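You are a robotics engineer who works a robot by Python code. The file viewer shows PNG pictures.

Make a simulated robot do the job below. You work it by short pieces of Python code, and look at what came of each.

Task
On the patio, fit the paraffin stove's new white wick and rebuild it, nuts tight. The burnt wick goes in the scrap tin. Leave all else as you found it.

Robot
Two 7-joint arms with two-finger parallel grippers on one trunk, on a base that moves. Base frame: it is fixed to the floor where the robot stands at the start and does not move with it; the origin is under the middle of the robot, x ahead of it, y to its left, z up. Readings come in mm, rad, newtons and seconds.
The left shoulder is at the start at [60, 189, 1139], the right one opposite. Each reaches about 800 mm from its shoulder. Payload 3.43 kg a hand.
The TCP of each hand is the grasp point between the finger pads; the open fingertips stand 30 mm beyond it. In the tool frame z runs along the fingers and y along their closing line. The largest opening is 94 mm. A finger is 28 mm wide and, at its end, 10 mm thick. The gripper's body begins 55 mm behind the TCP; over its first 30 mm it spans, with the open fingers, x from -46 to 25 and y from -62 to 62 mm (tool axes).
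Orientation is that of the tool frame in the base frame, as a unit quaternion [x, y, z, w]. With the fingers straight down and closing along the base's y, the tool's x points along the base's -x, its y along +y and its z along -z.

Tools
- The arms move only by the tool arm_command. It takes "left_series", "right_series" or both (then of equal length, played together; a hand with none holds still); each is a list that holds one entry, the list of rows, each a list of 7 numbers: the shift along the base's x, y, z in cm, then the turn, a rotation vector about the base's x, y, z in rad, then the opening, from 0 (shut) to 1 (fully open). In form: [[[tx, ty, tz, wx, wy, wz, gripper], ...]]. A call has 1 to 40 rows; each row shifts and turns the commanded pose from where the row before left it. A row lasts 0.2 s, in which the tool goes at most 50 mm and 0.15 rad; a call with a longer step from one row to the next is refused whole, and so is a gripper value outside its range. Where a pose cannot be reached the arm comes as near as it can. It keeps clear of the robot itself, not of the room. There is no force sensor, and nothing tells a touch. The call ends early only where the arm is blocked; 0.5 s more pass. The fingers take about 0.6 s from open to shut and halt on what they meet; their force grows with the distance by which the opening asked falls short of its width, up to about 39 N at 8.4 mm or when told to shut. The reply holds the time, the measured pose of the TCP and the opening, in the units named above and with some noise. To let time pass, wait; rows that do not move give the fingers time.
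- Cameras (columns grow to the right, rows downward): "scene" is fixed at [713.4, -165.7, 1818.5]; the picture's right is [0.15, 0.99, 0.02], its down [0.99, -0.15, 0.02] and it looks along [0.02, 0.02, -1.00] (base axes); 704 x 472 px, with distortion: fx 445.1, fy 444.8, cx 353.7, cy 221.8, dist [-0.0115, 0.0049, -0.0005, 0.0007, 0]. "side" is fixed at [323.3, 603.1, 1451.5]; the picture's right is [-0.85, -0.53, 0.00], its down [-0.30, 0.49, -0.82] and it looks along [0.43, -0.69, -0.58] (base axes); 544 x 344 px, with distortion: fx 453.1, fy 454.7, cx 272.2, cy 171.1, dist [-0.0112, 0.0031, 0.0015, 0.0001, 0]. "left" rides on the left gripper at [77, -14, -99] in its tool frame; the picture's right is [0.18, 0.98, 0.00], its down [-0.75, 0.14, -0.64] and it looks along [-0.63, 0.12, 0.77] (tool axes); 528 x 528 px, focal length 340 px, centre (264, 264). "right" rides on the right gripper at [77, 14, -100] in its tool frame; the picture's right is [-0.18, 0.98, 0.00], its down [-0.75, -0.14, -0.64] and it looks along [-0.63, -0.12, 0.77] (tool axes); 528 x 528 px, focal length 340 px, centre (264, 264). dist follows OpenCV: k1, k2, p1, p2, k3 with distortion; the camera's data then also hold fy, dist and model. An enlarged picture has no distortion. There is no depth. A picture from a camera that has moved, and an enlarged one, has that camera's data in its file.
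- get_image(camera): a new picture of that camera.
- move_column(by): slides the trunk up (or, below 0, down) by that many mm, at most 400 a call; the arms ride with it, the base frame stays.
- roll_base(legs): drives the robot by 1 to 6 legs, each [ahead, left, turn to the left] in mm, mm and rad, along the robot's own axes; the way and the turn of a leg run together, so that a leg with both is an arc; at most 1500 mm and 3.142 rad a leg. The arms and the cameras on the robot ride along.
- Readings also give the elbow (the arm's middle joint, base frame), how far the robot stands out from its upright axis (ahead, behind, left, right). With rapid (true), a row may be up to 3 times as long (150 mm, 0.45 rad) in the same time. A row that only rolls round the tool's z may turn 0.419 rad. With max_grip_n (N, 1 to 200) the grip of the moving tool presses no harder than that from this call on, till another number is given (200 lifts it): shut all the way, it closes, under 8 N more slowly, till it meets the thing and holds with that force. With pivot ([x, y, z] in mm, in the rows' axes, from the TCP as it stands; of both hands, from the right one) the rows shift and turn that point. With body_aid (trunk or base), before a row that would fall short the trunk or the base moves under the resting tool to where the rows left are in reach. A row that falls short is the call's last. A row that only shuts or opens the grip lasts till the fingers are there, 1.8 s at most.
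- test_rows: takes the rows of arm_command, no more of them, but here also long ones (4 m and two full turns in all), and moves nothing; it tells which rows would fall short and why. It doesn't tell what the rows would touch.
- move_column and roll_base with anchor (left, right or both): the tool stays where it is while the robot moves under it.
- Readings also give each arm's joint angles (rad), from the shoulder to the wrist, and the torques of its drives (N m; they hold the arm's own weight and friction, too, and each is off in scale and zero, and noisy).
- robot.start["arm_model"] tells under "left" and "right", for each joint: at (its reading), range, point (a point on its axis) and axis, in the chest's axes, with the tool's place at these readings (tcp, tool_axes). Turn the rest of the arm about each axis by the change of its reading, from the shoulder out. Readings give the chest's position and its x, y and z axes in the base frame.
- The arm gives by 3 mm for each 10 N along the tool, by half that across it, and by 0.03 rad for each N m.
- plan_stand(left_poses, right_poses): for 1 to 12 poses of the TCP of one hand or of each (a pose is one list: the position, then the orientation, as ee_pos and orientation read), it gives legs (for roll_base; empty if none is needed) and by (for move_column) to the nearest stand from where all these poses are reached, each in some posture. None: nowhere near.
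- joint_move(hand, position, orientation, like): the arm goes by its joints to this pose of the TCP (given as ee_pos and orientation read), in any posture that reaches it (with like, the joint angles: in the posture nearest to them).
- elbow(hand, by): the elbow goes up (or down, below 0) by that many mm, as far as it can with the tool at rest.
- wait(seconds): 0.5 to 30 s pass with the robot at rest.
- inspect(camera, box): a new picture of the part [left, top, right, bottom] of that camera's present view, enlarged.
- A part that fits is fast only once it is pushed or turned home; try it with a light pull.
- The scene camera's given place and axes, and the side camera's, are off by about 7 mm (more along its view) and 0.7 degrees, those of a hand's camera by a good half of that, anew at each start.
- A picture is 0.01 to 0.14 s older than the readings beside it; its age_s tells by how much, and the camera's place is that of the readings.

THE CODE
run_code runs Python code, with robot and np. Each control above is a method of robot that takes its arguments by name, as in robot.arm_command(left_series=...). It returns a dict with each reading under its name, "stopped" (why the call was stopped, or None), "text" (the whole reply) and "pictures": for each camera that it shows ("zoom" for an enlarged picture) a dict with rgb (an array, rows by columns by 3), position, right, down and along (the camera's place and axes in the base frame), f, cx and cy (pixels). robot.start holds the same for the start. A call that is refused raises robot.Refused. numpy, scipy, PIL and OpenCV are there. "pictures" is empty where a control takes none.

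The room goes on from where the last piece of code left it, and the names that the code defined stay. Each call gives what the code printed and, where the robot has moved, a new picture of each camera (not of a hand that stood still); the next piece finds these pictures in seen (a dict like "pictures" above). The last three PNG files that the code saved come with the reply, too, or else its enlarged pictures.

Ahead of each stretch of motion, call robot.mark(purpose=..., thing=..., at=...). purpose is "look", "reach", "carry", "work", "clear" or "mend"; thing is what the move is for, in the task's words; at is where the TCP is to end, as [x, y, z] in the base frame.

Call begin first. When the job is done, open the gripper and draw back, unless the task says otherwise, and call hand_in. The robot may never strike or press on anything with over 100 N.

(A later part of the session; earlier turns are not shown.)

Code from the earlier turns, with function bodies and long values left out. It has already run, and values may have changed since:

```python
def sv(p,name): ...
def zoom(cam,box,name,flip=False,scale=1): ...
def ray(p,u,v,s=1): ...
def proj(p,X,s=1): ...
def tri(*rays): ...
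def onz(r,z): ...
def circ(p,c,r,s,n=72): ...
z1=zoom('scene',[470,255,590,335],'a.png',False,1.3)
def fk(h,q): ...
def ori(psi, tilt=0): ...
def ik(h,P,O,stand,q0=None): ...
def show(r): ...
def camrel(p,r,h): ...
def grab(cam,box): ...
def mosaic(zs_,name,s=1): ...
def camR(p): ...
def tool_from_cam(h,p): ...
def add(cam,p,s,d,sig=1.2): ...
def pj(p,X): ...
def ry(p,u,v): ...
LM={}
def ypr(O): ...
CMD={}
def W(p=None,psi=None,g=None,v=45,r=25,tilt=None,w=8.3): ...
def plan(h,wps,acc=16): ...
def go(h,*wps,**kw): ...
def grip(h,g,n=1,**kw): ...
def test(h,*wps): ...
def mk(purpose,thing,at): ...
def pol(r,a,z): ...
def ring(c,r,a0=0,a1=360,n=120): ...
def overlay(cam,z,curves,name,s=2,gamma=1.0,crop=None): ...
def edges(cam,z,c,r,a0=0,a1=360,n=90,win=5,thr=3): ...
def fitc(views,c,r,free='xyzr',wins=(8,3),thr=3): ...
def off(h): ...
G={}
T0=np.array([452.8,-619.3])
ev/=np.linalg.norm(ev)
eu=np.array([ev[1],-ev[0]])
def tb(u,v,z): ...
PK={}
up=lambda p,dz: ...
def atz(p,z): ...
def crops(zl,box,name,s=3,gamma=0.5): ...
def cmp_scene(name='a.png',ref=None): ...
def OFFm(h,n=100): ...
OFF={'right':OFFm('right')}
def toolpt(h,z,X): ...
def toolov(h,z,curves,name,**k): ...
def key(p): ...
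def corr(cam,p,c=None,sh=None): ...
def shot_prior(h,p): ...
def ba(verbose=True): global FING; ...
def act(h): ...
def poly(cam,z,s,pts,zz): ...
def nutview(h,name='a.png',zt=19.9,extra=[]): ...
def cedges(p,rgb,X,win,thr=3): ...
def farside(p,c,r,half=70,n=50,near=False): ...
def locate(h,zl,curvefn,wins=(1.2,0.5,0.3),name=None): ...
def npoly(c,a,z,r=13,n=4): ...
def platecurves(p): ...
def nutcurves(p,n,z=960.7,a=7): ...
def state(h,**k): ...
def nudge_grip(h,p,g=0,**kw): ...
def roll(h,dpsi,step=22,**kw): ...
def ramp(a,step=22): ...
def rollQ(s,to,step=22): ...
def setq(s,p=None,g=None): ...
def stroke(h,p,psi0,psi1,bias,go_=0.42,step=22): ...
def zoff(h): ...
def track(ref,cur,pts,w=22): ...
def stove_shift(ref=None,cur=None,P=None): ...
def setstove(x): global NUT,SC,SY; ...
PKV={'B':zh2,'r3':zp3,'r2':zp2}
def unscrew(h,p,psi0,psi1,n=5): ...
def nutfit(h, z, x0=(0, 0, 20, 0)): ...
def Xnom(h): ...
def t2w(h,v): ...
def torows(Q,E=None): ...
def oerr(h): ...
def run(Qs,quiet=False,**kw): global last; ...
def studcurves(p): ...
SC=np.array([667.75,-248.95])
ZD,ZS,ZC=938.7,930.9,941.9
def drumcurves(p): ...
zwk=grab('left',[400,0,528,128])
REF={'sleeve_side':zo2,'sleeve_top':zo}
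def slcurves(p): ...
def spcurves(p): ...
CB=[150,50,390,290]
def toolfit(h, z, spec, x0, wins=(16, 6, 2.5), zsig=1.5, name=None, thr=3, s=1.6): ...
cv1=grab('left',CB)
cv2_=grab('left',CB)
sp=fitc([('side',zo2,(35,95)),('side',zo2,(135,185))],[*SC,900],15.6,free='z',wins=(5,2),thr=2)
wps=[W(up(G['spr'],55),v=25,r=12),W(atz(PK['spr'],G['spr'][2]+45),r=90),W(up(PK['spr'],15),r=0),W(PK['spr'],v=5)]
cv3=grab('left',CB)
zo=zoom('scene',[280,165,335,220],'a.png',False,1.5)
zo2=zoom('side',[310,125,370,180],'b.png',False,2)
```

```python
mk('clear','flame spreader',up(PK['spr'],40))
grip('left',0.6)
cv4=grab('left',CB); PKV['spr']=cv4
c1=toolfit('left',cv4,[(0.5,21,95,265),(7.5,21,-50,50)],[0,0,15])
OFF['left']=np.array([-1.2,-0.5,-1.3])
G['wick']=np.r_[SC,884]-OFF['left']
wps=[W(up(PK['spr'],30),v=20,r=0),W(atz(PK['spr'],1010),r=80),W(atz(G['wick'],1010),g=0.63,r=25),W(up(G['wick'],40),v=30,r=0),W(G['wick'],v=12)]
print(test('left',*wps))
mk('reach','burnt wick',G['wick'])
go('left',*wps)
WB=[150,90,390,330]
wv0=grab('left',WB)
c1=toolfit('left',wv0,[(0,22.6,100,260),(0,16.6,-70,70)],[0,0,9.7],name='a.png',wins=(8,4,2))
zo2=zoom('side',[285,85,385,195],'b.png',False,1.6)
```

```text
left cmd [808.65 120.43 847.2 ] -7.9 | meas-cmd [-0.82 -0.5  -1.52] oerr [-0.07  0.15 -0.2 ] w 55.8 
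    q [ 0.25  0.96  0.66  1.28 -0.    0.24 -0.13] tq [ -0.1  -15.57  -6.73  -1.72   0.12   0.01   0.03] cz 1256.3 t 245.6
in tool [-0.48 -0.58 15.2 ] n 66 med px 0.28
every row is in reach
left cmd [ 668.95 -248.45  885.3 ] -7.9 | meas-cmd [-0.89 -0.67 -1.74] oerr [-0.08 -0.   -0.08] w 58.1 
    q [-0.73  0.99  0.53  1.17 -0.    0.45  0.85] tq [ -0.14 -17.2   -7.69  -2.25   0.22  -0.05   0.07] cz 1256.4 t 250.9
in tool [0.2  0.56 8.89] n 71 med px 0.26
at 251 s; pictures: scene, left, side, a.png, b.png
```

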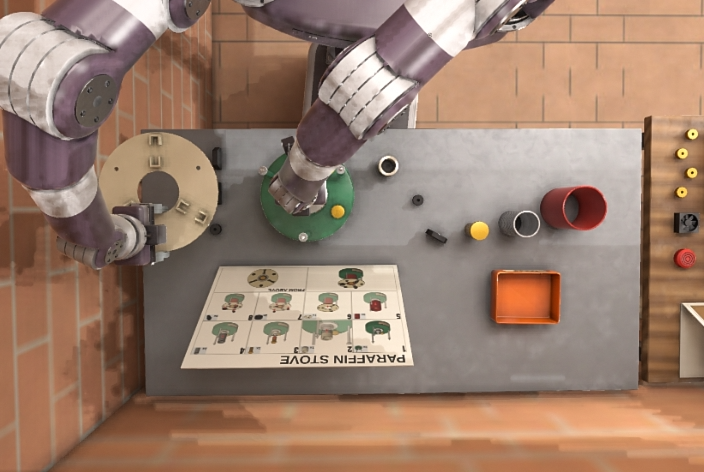

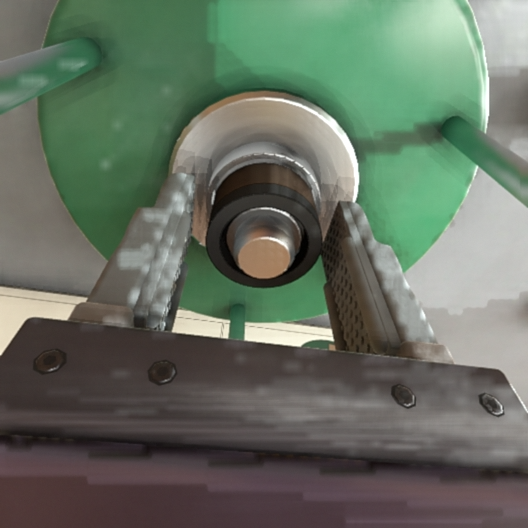

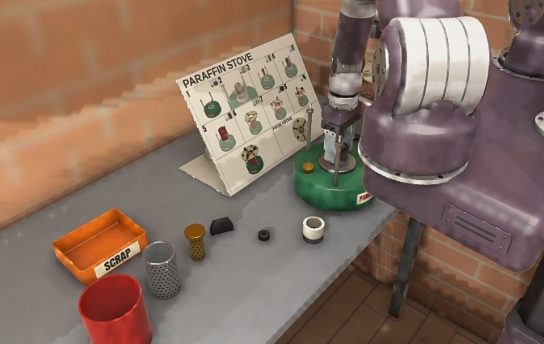

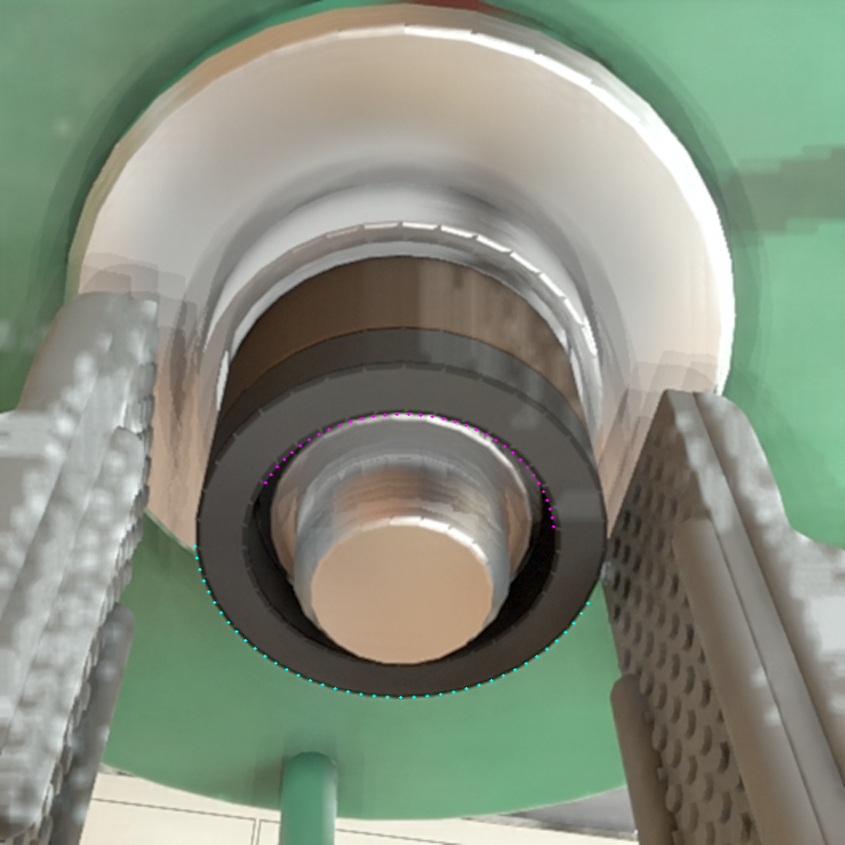

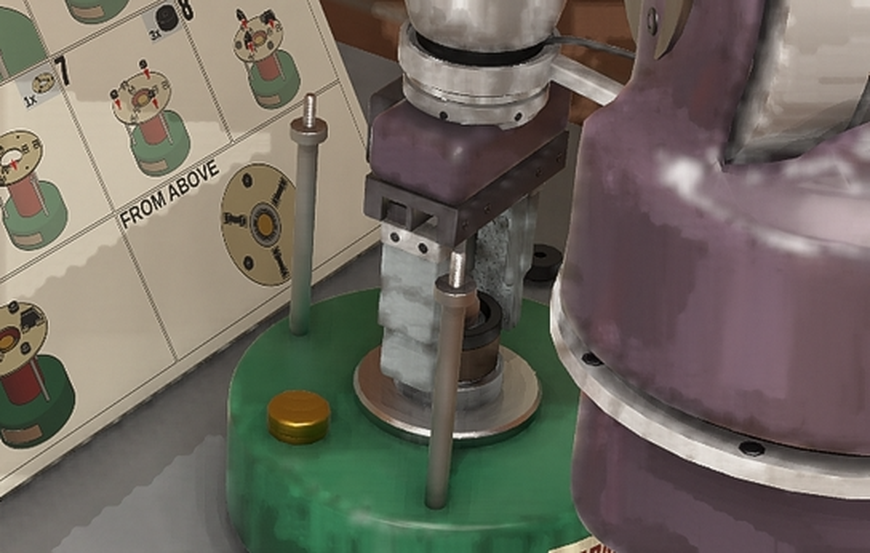

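```python
G['wick']=CMD['left']['p']+t2w('left',[0.2,0.5,0])
nudge_grip('left',G['wick'])
wv1=grab('left',WB)
mk('work','burnt wick',up(G['wick'],9))
go('left',W(up(G['wick'],9),v=2))
wv2=grab('left',WB)
mosaic([wv1,wv2],'a.png',1.2)
zo3=grab('side',[285,85,385,195]); mosaic([zo2,zo3],'b.png',1.4)
```

```text
left cmd [ 668.82 -247.93  885.3 ] -7.9 | meas-cmd [ 0.02 -0.23 -1.61] oerr [-0.16  0.16 -0.16] w 43.9 
    q [-0.73  0.99  0.53  1.17 -0.    0.45  0.85] tq [  0.18 -16.37  -7.13  -2.31   0.12   0.15   0.06] cz 1256.4 t 251.9
left cmd [ 668.82 -247.93  894.3 ] -7.9 | meas-cmd [ 0.73  0.67 -0.5 ] oerr [-0.19  0.22 -0.11] w 43.9 
    q [-0.73  0.96  0.53  1.19  0.    0.46  0.84] tq [ -0.21 -16.86  -8.41  -2.67   0.15   0.17   0.04] cz 1256.4 t 253.2
at 253 s; pictures: scene, left, side, a.png, b.png
```

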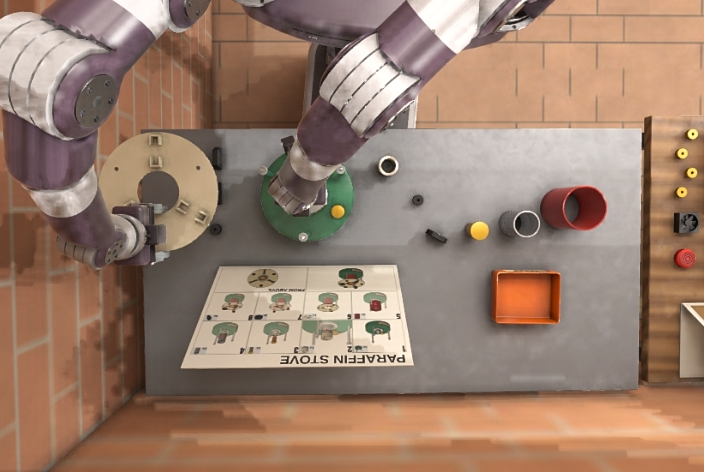

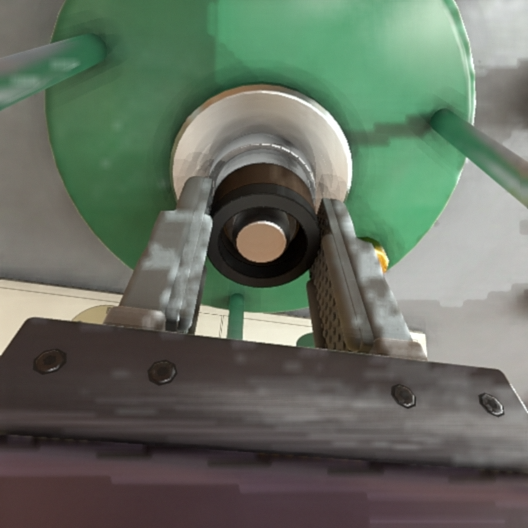

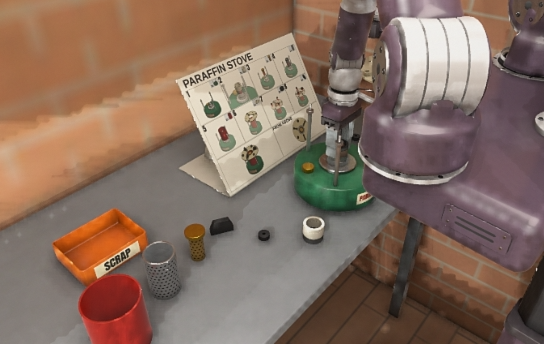

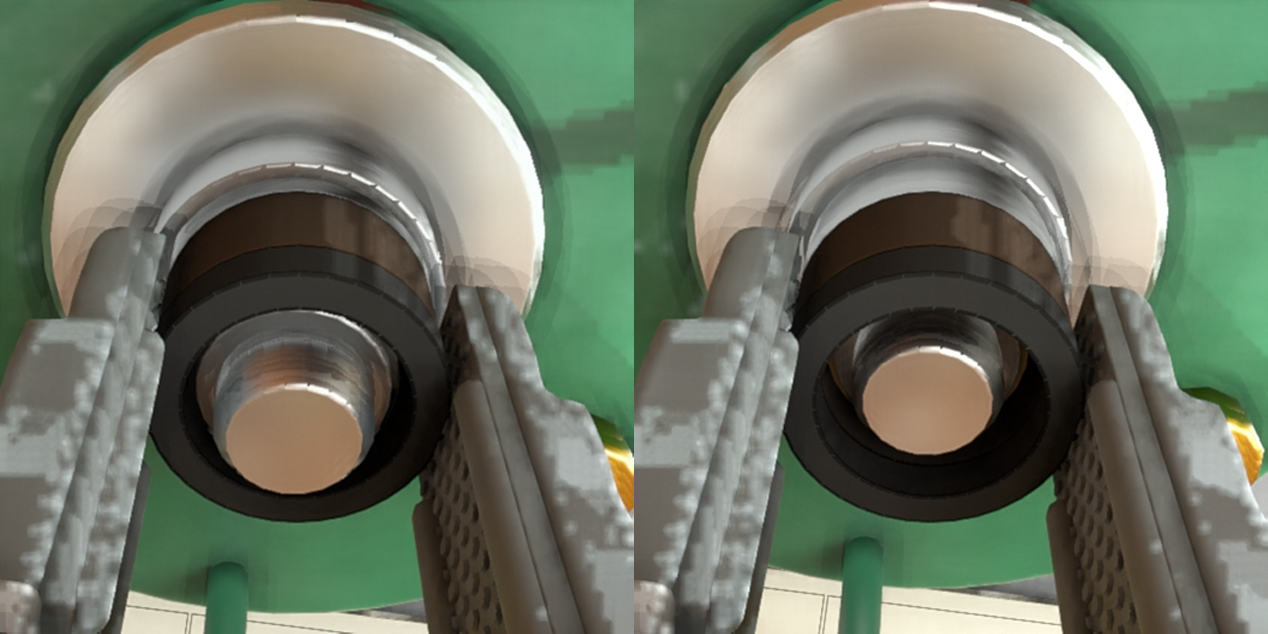

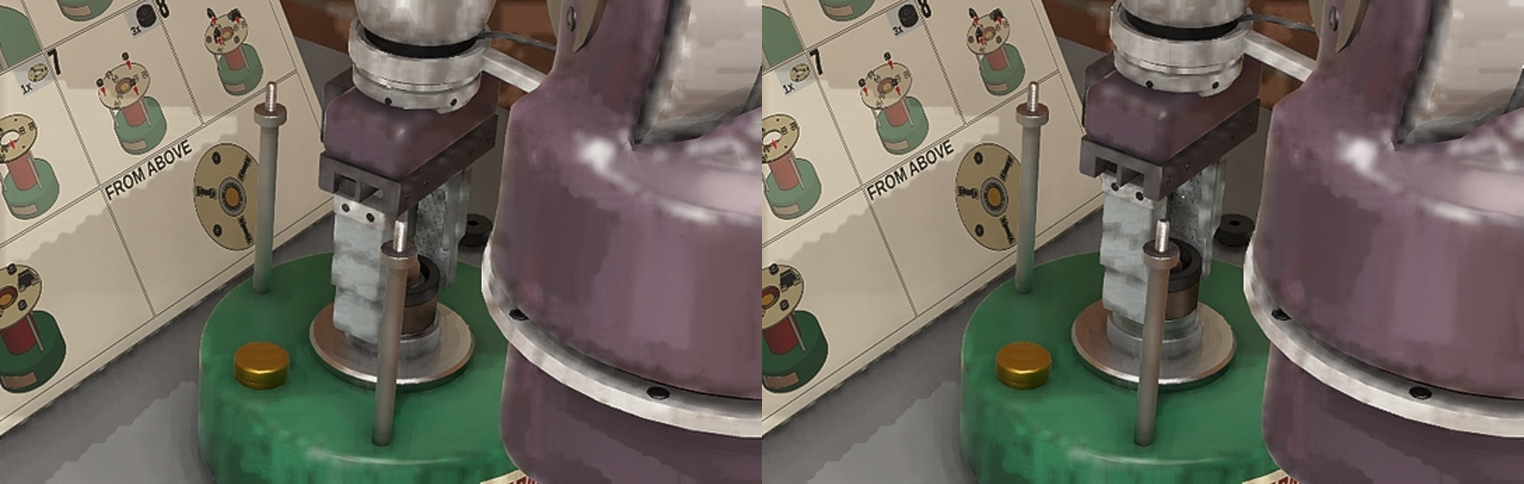

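```python
zt=grab('scene',[470,255,590,335])
C=[onz(ry(corr('scene',z1),u/1.3,v/1.3),806) for u,v in [(690,142),(208,138),(203,524),(683,526)]]
print(np.array(C),np.mean(C,0)); print([( (c[:2]-T0)@eu,(c[:2]-T0)@ev) for c in C])
TIN=tb(385,895,759+1.5+49+2+1.3)
for tl in (0,6,10):
    wps=[W(up(G['wick'],62),v=7,r=0),W(atz(G['wick'],1015),v=30,r=18),W(atz(TIN,985),tilt=tl,r=60),W(up(TIN,20),r=0),W(TIN,v=8)]
    print(tl,TIN,test('left',*wps))
```

```text
[[ 937.17  299.6   806.  ]
 [ 912.77  153.78  806.  ]
 [1029.41  135.16  806.  ]
 [1053.52  280.9   806.  ]] [983.22 217.36 806.  ]
[(np.float64(339.9752732097573), np.float64(981.5375723988051)), (np.float64(337.88827773159153), np.float64(833.6986429822846)), (np.float64(455.9975820058485), np.float64(832.921529357501)), (np.float64(457.810095796582), np.float64(980.6279136177573))]
0 [968.61 207.25 812.8 ] left hand would fall short: row 28, 30 (row 28: joint 6 at its end (1 is at the shoulder); short by 9.0 mm and 0.0 rad; the last pose is in reach with the trunk moved by -50.0 mm; with body_aid the robot looks for a place from which the rows are in reach)
6 [968.61 207.25 812.8 ] every row is in reach
10 [968.61 207.25 812.8 ] every row is in reach
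at 253 s; pictures: scene, side, 420_zoom.png
```

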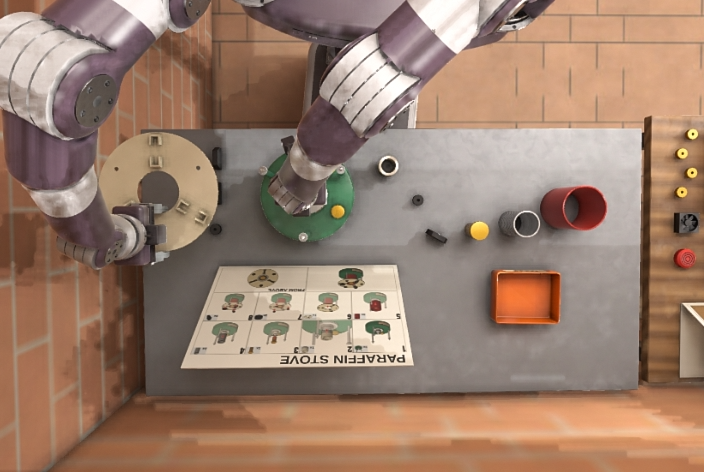

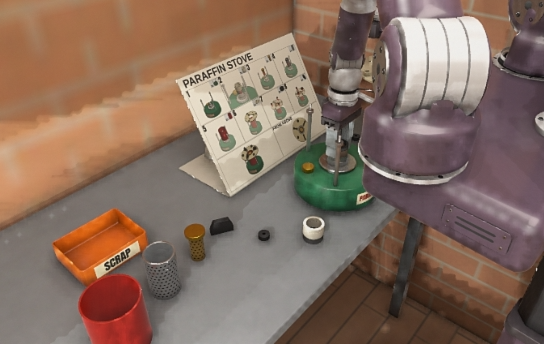

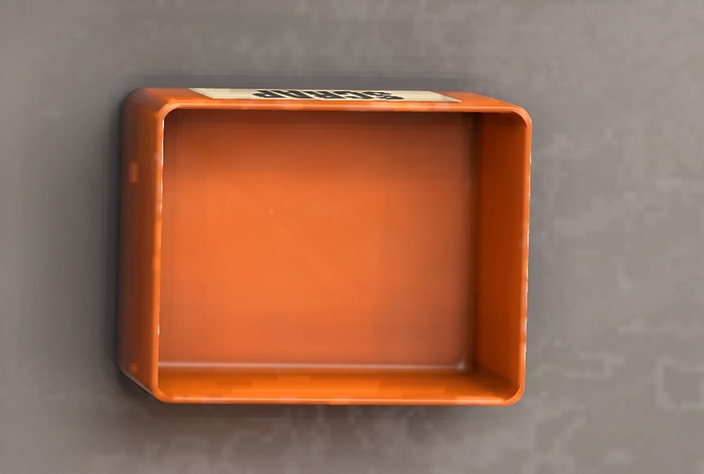

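```python
TIN=tb(387,900,815.3)
wps=[W(up(G['wick'],62),v=7,r=0),W(atz(G['wick'],1015),v=30,r=18),W(atz(TIN,985),tilt=6,r=60),W(up(TIN,20),r=0),W(TIN,v=8)]
print(test('left',*wps))
mk('carry','burnt wick',TIN)
go('left',*wps)
wv3=grab('left',WB)
zo=zoom('scene',[280,165,335,220],'a.png',False,1.2)
zo2=zoom('side',[310,125,370,180],'b.png',False,1.6)
mk('clear','burnt wick',up(TIN,80))
grip('left',0.63)
wv4=grab('left',WB); mosaic([wv3,wv4],'c.png',1)
```

```text
every row is in reach
left cmd [971.34 211.9  815.3 ] -7.9 | meas-cmd [-0.89 -0.39 -0.87] oerr [-0.14  0.17 -0.34] w 43.8 
    q [ 0.42  1.73  0.07  0.45  0.04  0.8  -0.34] tq [  0.15 -18.06  -9.08  -4.39   0.19  -0.14   0.02] cz 1257.1 t 259.6
left cmd [971.34 211.9  815.3 ] -7.9 | meas-cmd [ 0.15 -0.16 -0.92] oerr [-0.1   0.2  -0.34] w 59.6 
    q [ 0.42  1.73  0.07  0.45  0.04  0.8  -0.34] tq [  0.26 -20.3   -8.74  -4.62   0.15  -0.18   0.09] cz 1257.0 t 260.2
at 260 s; pictures: scene, left, side, a.png, b.png, c.png
```

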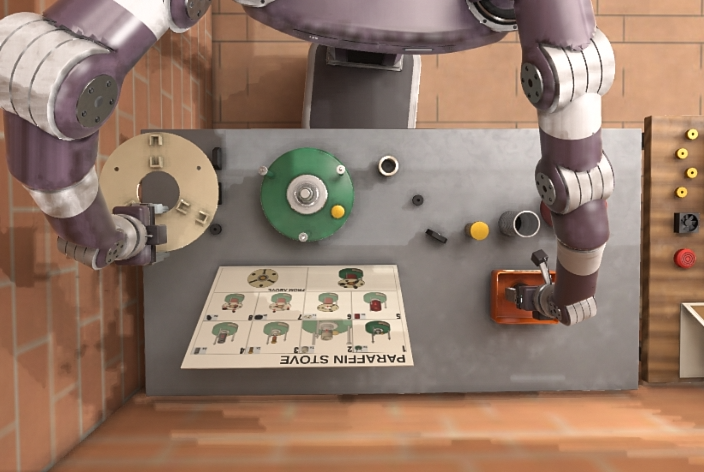

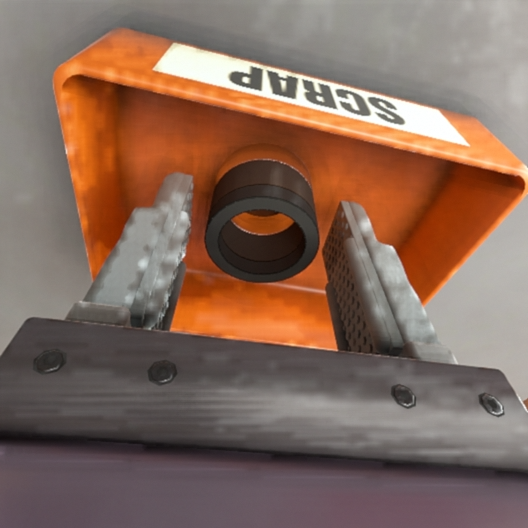

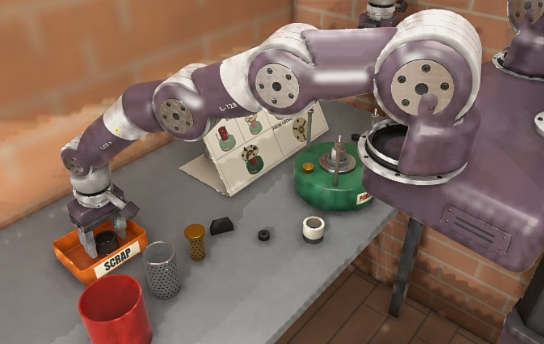

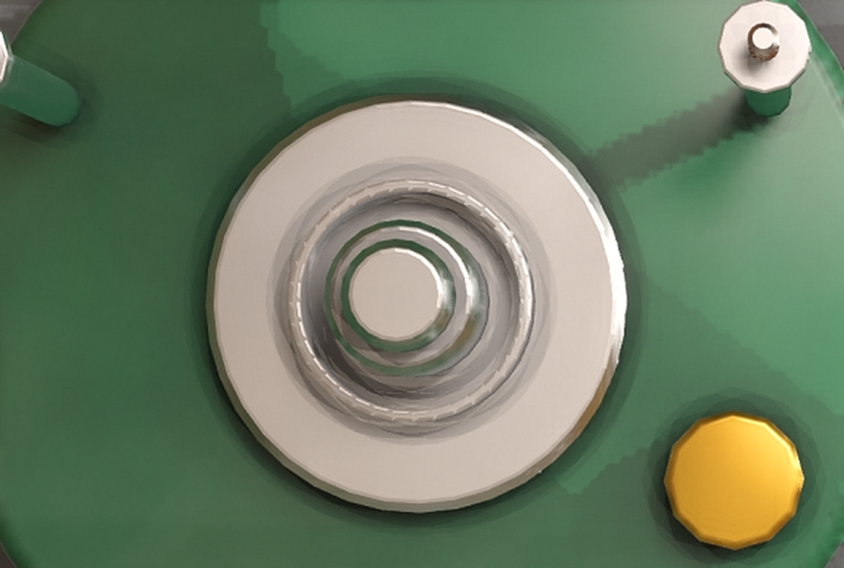

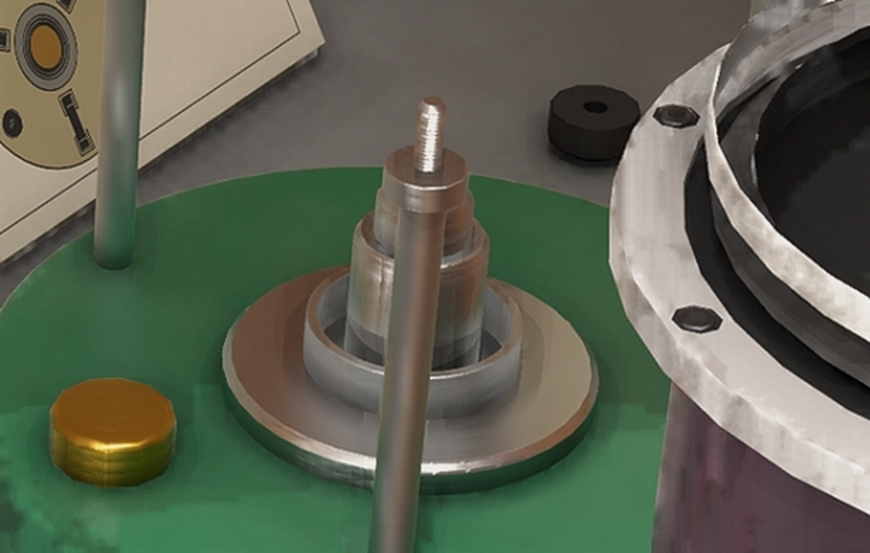

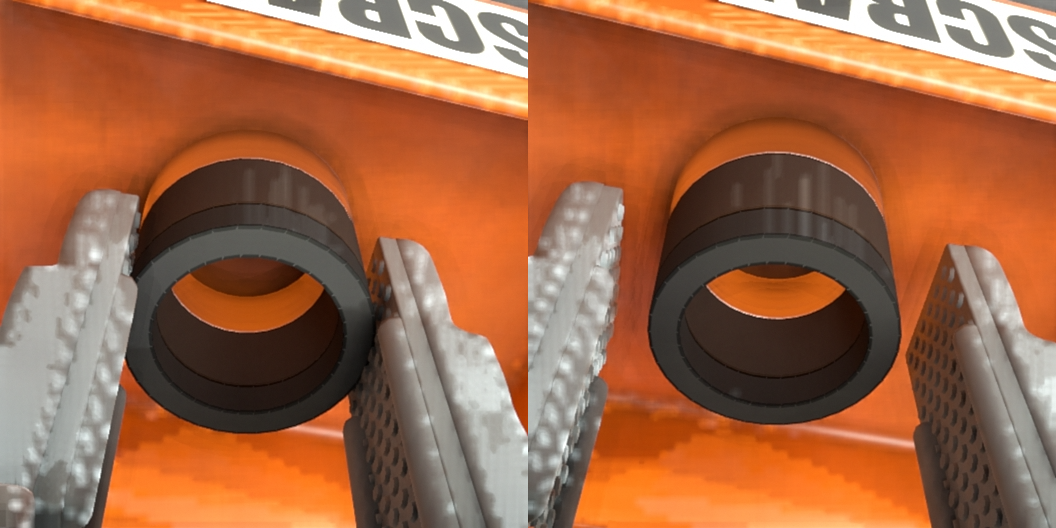

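```python
REF['bare_side']=zo2; REF['bare_top']=zo
zsw=grab('scene',[365,145,415,185])
wt=fitc([('scene',zsw),('left',zwk)],LM['wick'],22.5,wins=(6,2))
fitc([('scene',zo)],[*SC,846.6],25.3,free='xyr',wins=(3,1.5)); fitc([('scene',zo)],[*SC,832.5],45,free='xyr',wins=(3,1.5))
G['new']=np.r_[wt[:2],wt[2]+9]-[-0.6,-0.4,-1.3]
wps=[W(atz(TIN,935),tilt=4,r=45),W(atz(G['new'],925),tilt=0,r=50),W(up(G['new'],30),r=0),W(G['new'],v=12)]
print(test('left',*wps))
mk('reach','new white wick',G['new'])
go('left',*wps)
nv0=grab('left',WB)
c1=toolfit('left',nv0,[(0,22.6,100,260),(0,16.6,-70,70)],[0,0,9],name='a.png',wins=(12,4,2))
```

```text
circle [630.05 -56.74 798.36  22.5 ] n 180 med 0.04
circle [ 668.01 -248.89  846.6    25.36] n 70 med 0.07
circle [ 667.9  -249.26  832.5    45.04] n 86 med 0.05
every row is in reach
left cmd [630.65 -56.34 808.66] -7.9 | meas-cmd [ 0.4  -0.49 -1.15] oerr [ 0.08 -0.05 -0.28] w 59.6 
    q [-0.45  0.96  0.76  1.59 -0.   -0.17  0.57] tq [  0.82 -13.81  -4.56   1.     0.14   0.01   0.  ] cz 1251.9 t 264.5
in tool [ 0.04 -0.04  8.43] n 73 med px 0.22
at 264 s; pictures: scene, left, side, a.png
```

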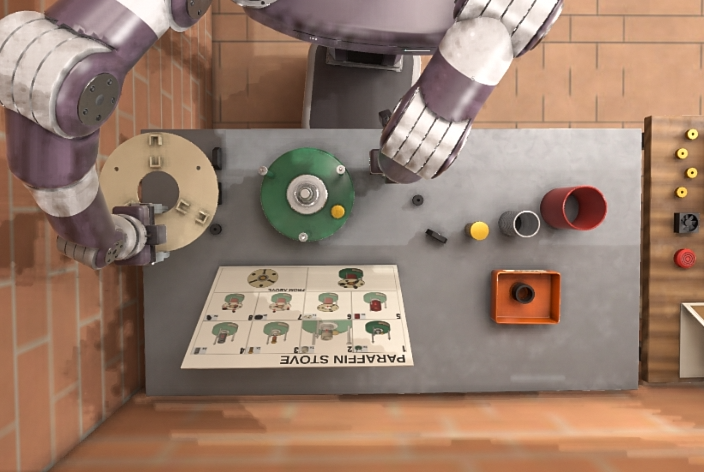

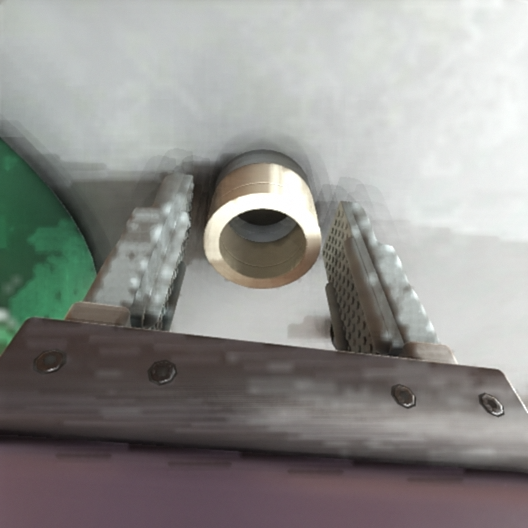

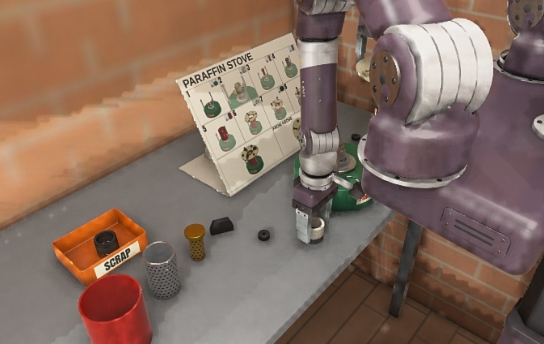

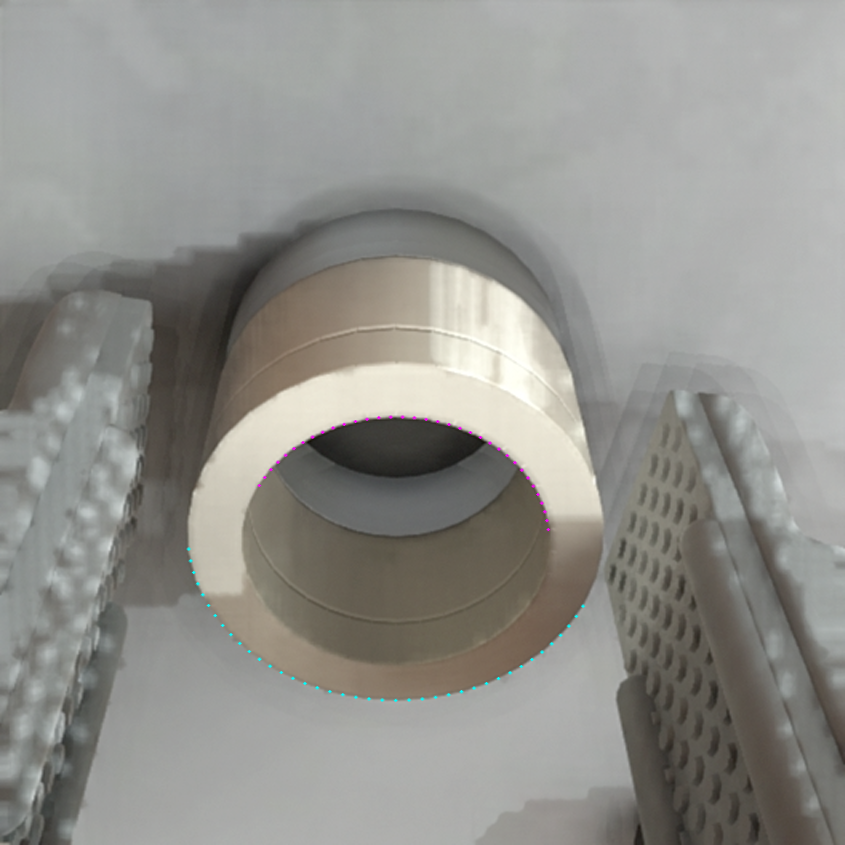

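```python
grip('left',0)
nv1=grab('left',WB)
c1=toolfit('left',nv1,[(0,22.6,110,250),(0,16.6,-70,70)],[0,0,9],wins=(8,4,2))
SC=np.array([667.9,-249.05])
tgt=G['wick']+[-0.3,-0.3,0]
wps=[W(atz(G['new'],1020),r=25),W(atz(tgt,1020),r=25),W(atz(tgt,950),v=30,r=0),W(atz(tgt,925),v=10)]
print(test('left',*wps))
mk('carry','new white wick',tgt)
go('left',*wps)
WB2=[165,60,365,260]
nv2=grab('left',WB2)
zt=CMD['left']['p'][2]-1.3
b1=toolfit('left',wv1,[(0,25.4,-60,60)],[0,0,883.6-846.6],wins=(5,2),zsig=0.1)
b1=toolfit('left',wv1,[(0,45,-110,110)],[0,0,883.6-832.5],wins=(5,2),zsig=0.1)
b2=toolfit('left',nv2,[(0,25.4,-70,70)],[0,0,zt-846.6],wins=(5,2),zsig=0.1)
b2=toolfit('left',nv2,[(0,45,-110,110)],[0,0,zt-832.5],name='a.png',wins=(5,2),zsig=0.1,s=2)
zo2=zoom('side',[310,115,370,170],'b.png',False,1.6)
```

```text
left cmd [630.65 -56.34 808.66] -7.9 | meas-cmd [ 1.42  0.36 -0.63] oerr [ 0.03  0.   -0.28] w 43.0 
    q [-0.45  0.96  0.76  1.59 -0.   -0.17  0.56] tq [  0.04 -12.51  -4.62   0.36   0.12   0.03   0.07] cz 1251.9 t 265.4
in tool [-0.11  0.04  8.82] n 69 med px 0.26
every row is in reach
left cmd [ 668.52 -248.23  925.  ] -7.9 | meas-cmd [ 0.61  0.23 -0.47] oerr [ 0.03  0.03 -0.3 ] w 43.0 
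    q [-0.73  0.97  0.35  1.38  0.    0.45  0.85] tq [ -0.54 -17.42  -7.85  -2.09   0.03  -0.07   0.11] cz 1260.8 t 269.1
in tool [-0.19 -0.65 37.  ] n 22 med px 0.34
in tool [ 0.29 -0.7  51.1 ] n 50 med px 0.26
in tool [ 0.75 -0.5  77.1 ] n 28 med px 0.37
in tool [ 0.69 -0.7  91.19] n 51 med px 0.38
at 269 s; pictures: scene, left, side, a.png, b.png
```

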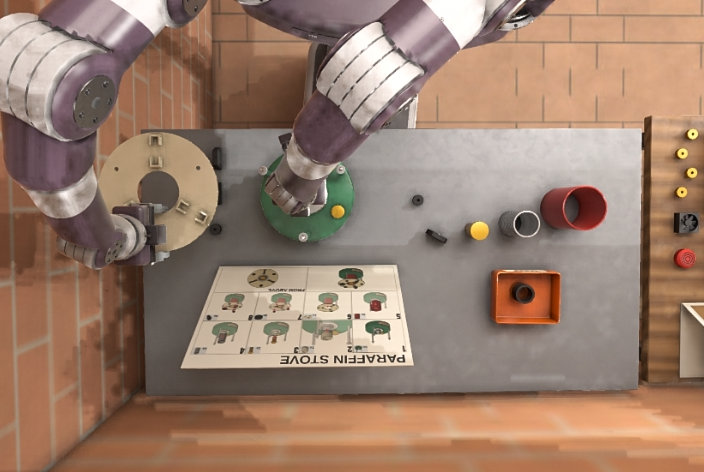

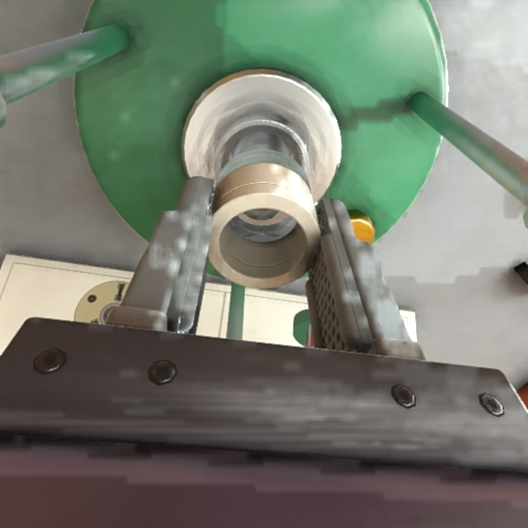

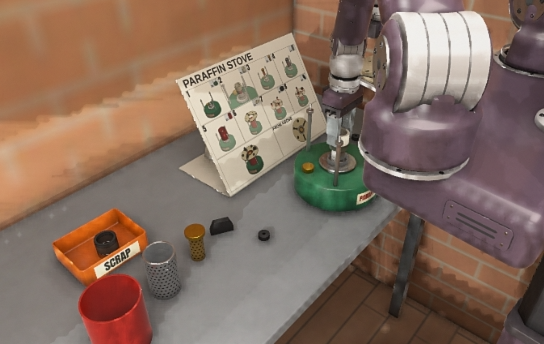

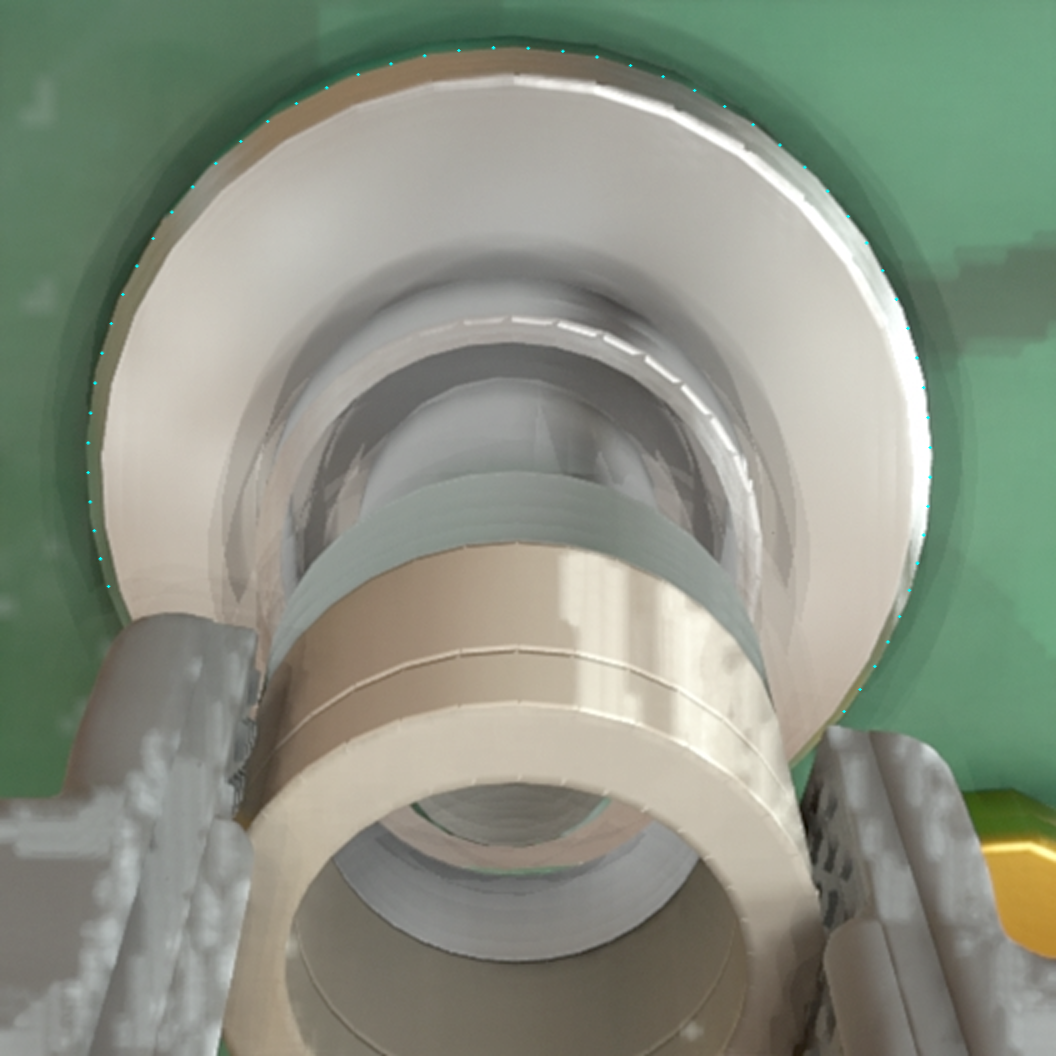

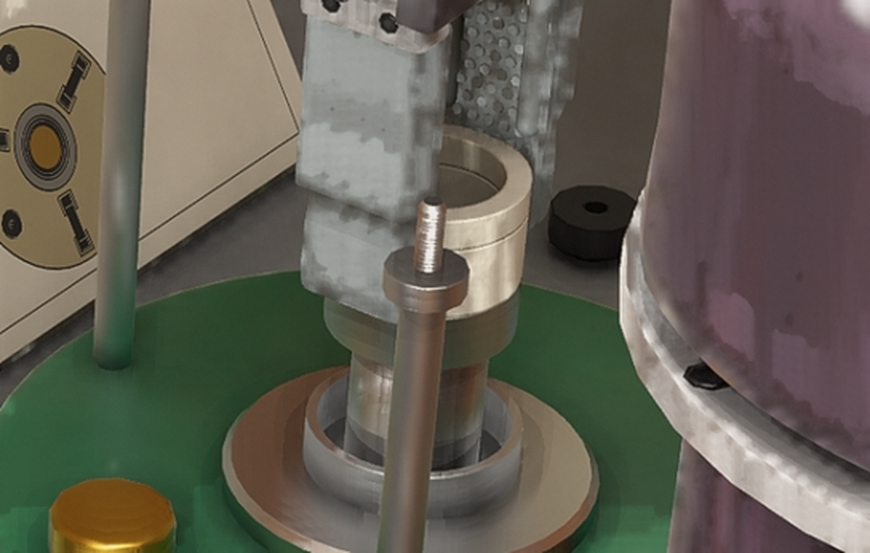

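```python
tgt=CMD['left']['p']+t2w('left',[0.75,-0.6,0])
mk('work','new white wick',atz(tgt,884))
go('left',W(up(tgt,-1),v=2,r=0),W(atz(tgt,884.3),v=4))
nv3=grab('left',WB)
toolfit('left',nv3,[(0,22.6,110,250),(0,16.6,-70,70)],[0,0,9],wins=(8,4,2))
mosaic([wv1,nv3],'a.png',1.5)
zo2=grab('side',[310,125,370,180]); mosaic([REF['wick_side'],zo2],'b.png',1.5)
```

```text
left cmd [ 667.7  -248.72  884.3 ] -7.9 | meas-cmd [ 0.89  0.09 -1.12] oerr [-0.05  0.01 -0.25] w 43.0 
    q [-0.73  1.08  0.35  1.29 -0.    0.41  0.85] tq [  0.1  -16.61  -7.41  -3.18   0.13   0.01   0.06] cz 1260.8 t 271.5
in tool [-0.11  0.06  8.84] n 64 med px 0.25
at 272 s; pictures: scene, left, side, a.png, b.png
```

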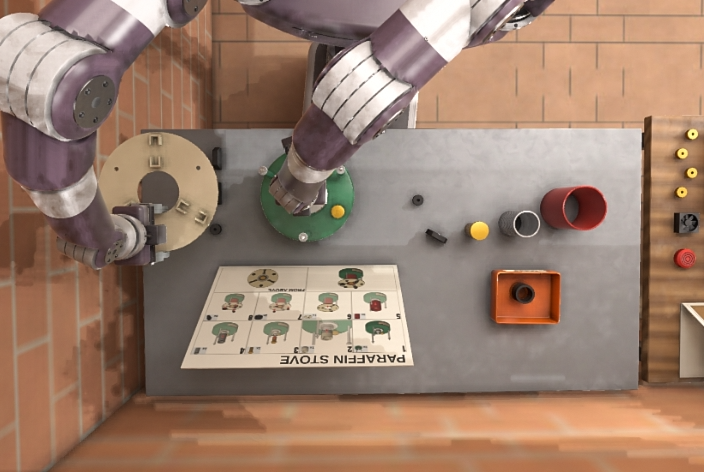

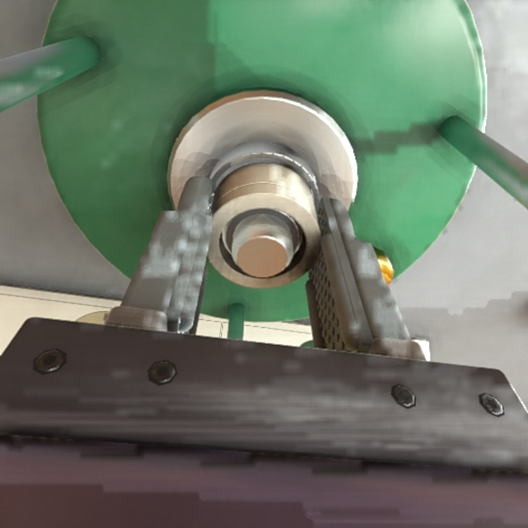

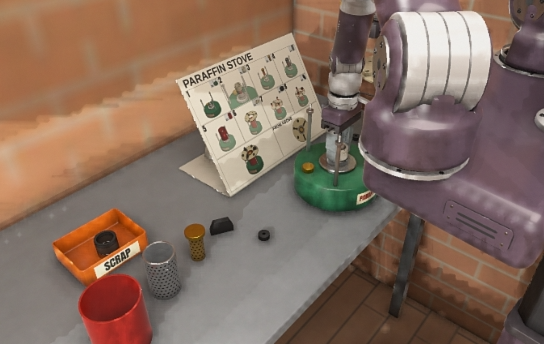

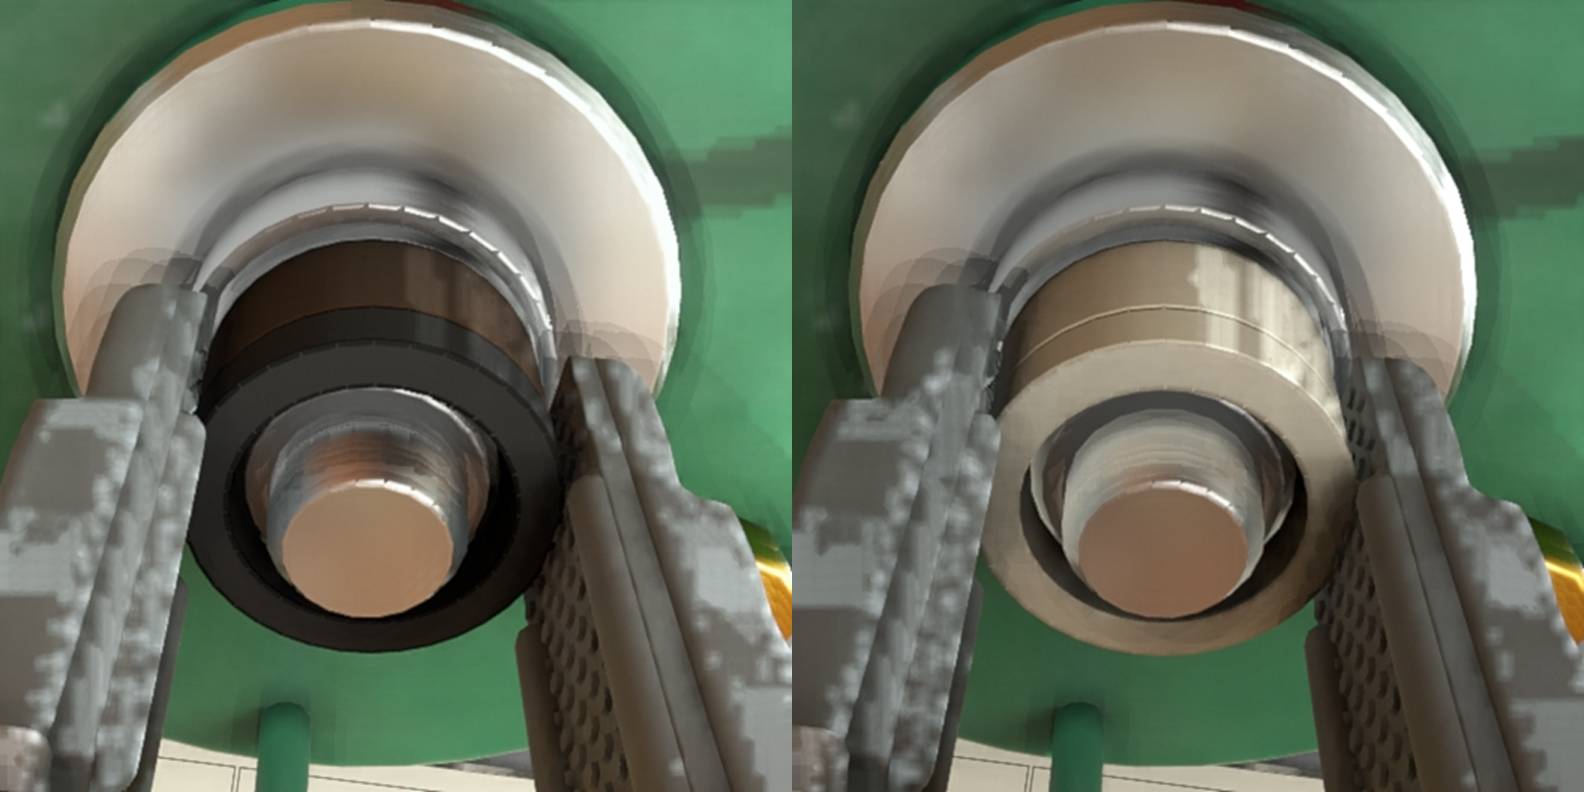

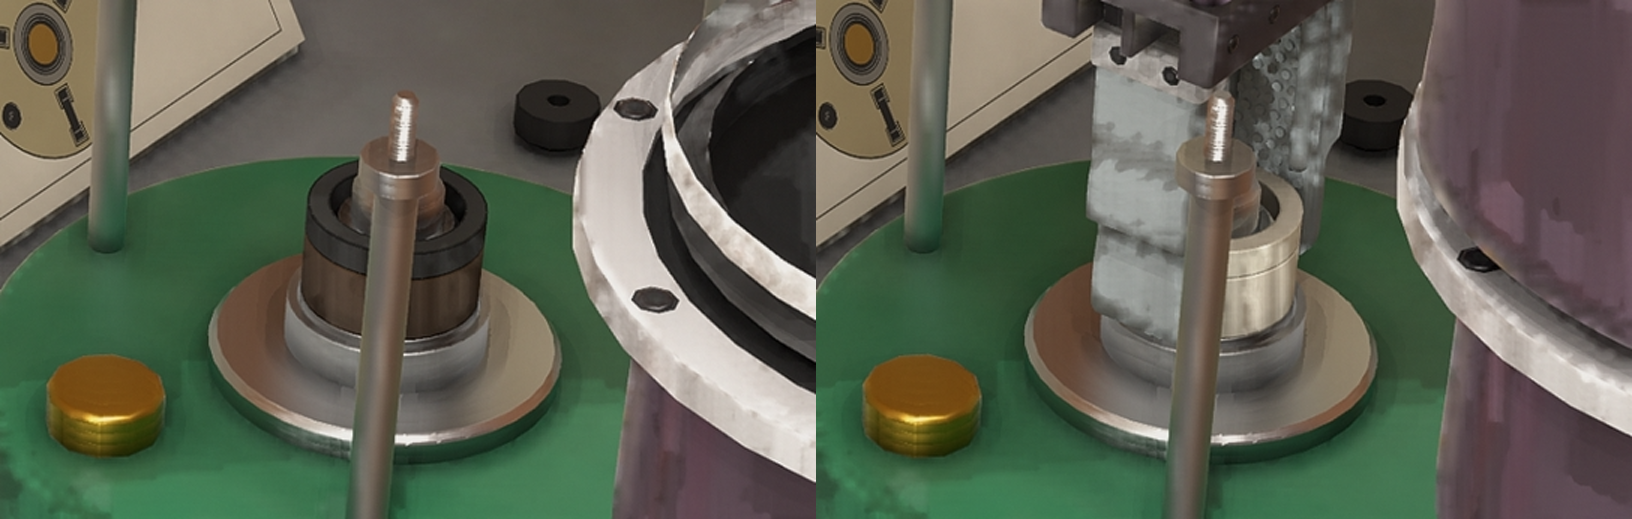

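```python
go('left',W(atz(tgt,879.5),v=2))
nv4=grab('left',WB)
go('left',W(atz(tgt,885.3),v=2))
nv5=grab('left',WB)
crops([nv3,nv4,nv5],(120,110,380,450),'a.png',2.4,0.8)
for z_ in (nv3,nv4,nv5): print(track(nv3,z_,[(245,395),(250,140),(245,425)],w=14))
```

```text
left cmd [ 667.7  -248.72  879.5 ] -7.9 | meas-cmd [0.79 0.11 3.61] oerr [ 0.02 -0.17 -0.26] w 43.0 
    q [-0.73  1.08  0.35  1.29 -0.    0.41  0.85] tq [ -0.15 -12.34  -6.03  -2.01   0.19  -0.53   0.11] cz 1263.4 t 272.3
left cmd [ 667.7  -248.72  885.3 ] -7.9 | meas-cmd [ 0.8  0.2 -1.9] oerr [-0.07  0.03 -0.24] w 43.0 
    q [-0.73  1.08  0.36  1.3   0.    0.41  0.85] tq [ -0.49 -17.12  -8.01  -2.65   0.15   0.09   0.1 ] cz 1262.0 t 273.2
[[ 0.   -0.01  1.  ]
 [-0.    0.01  1.  ]
 [ 0.    0.06  1.  ]]
[[ 8.79  1.68  0.28]
 [ 0.89  1.11  1.  ]
 [-0.14  1.39  0.69]]
[[5.77 1.69 0.29]
 [0.26 0.7  0.99]
 [1.11 0.76 0.91]]
at 273 s; pictures: scene, side, a.png
```

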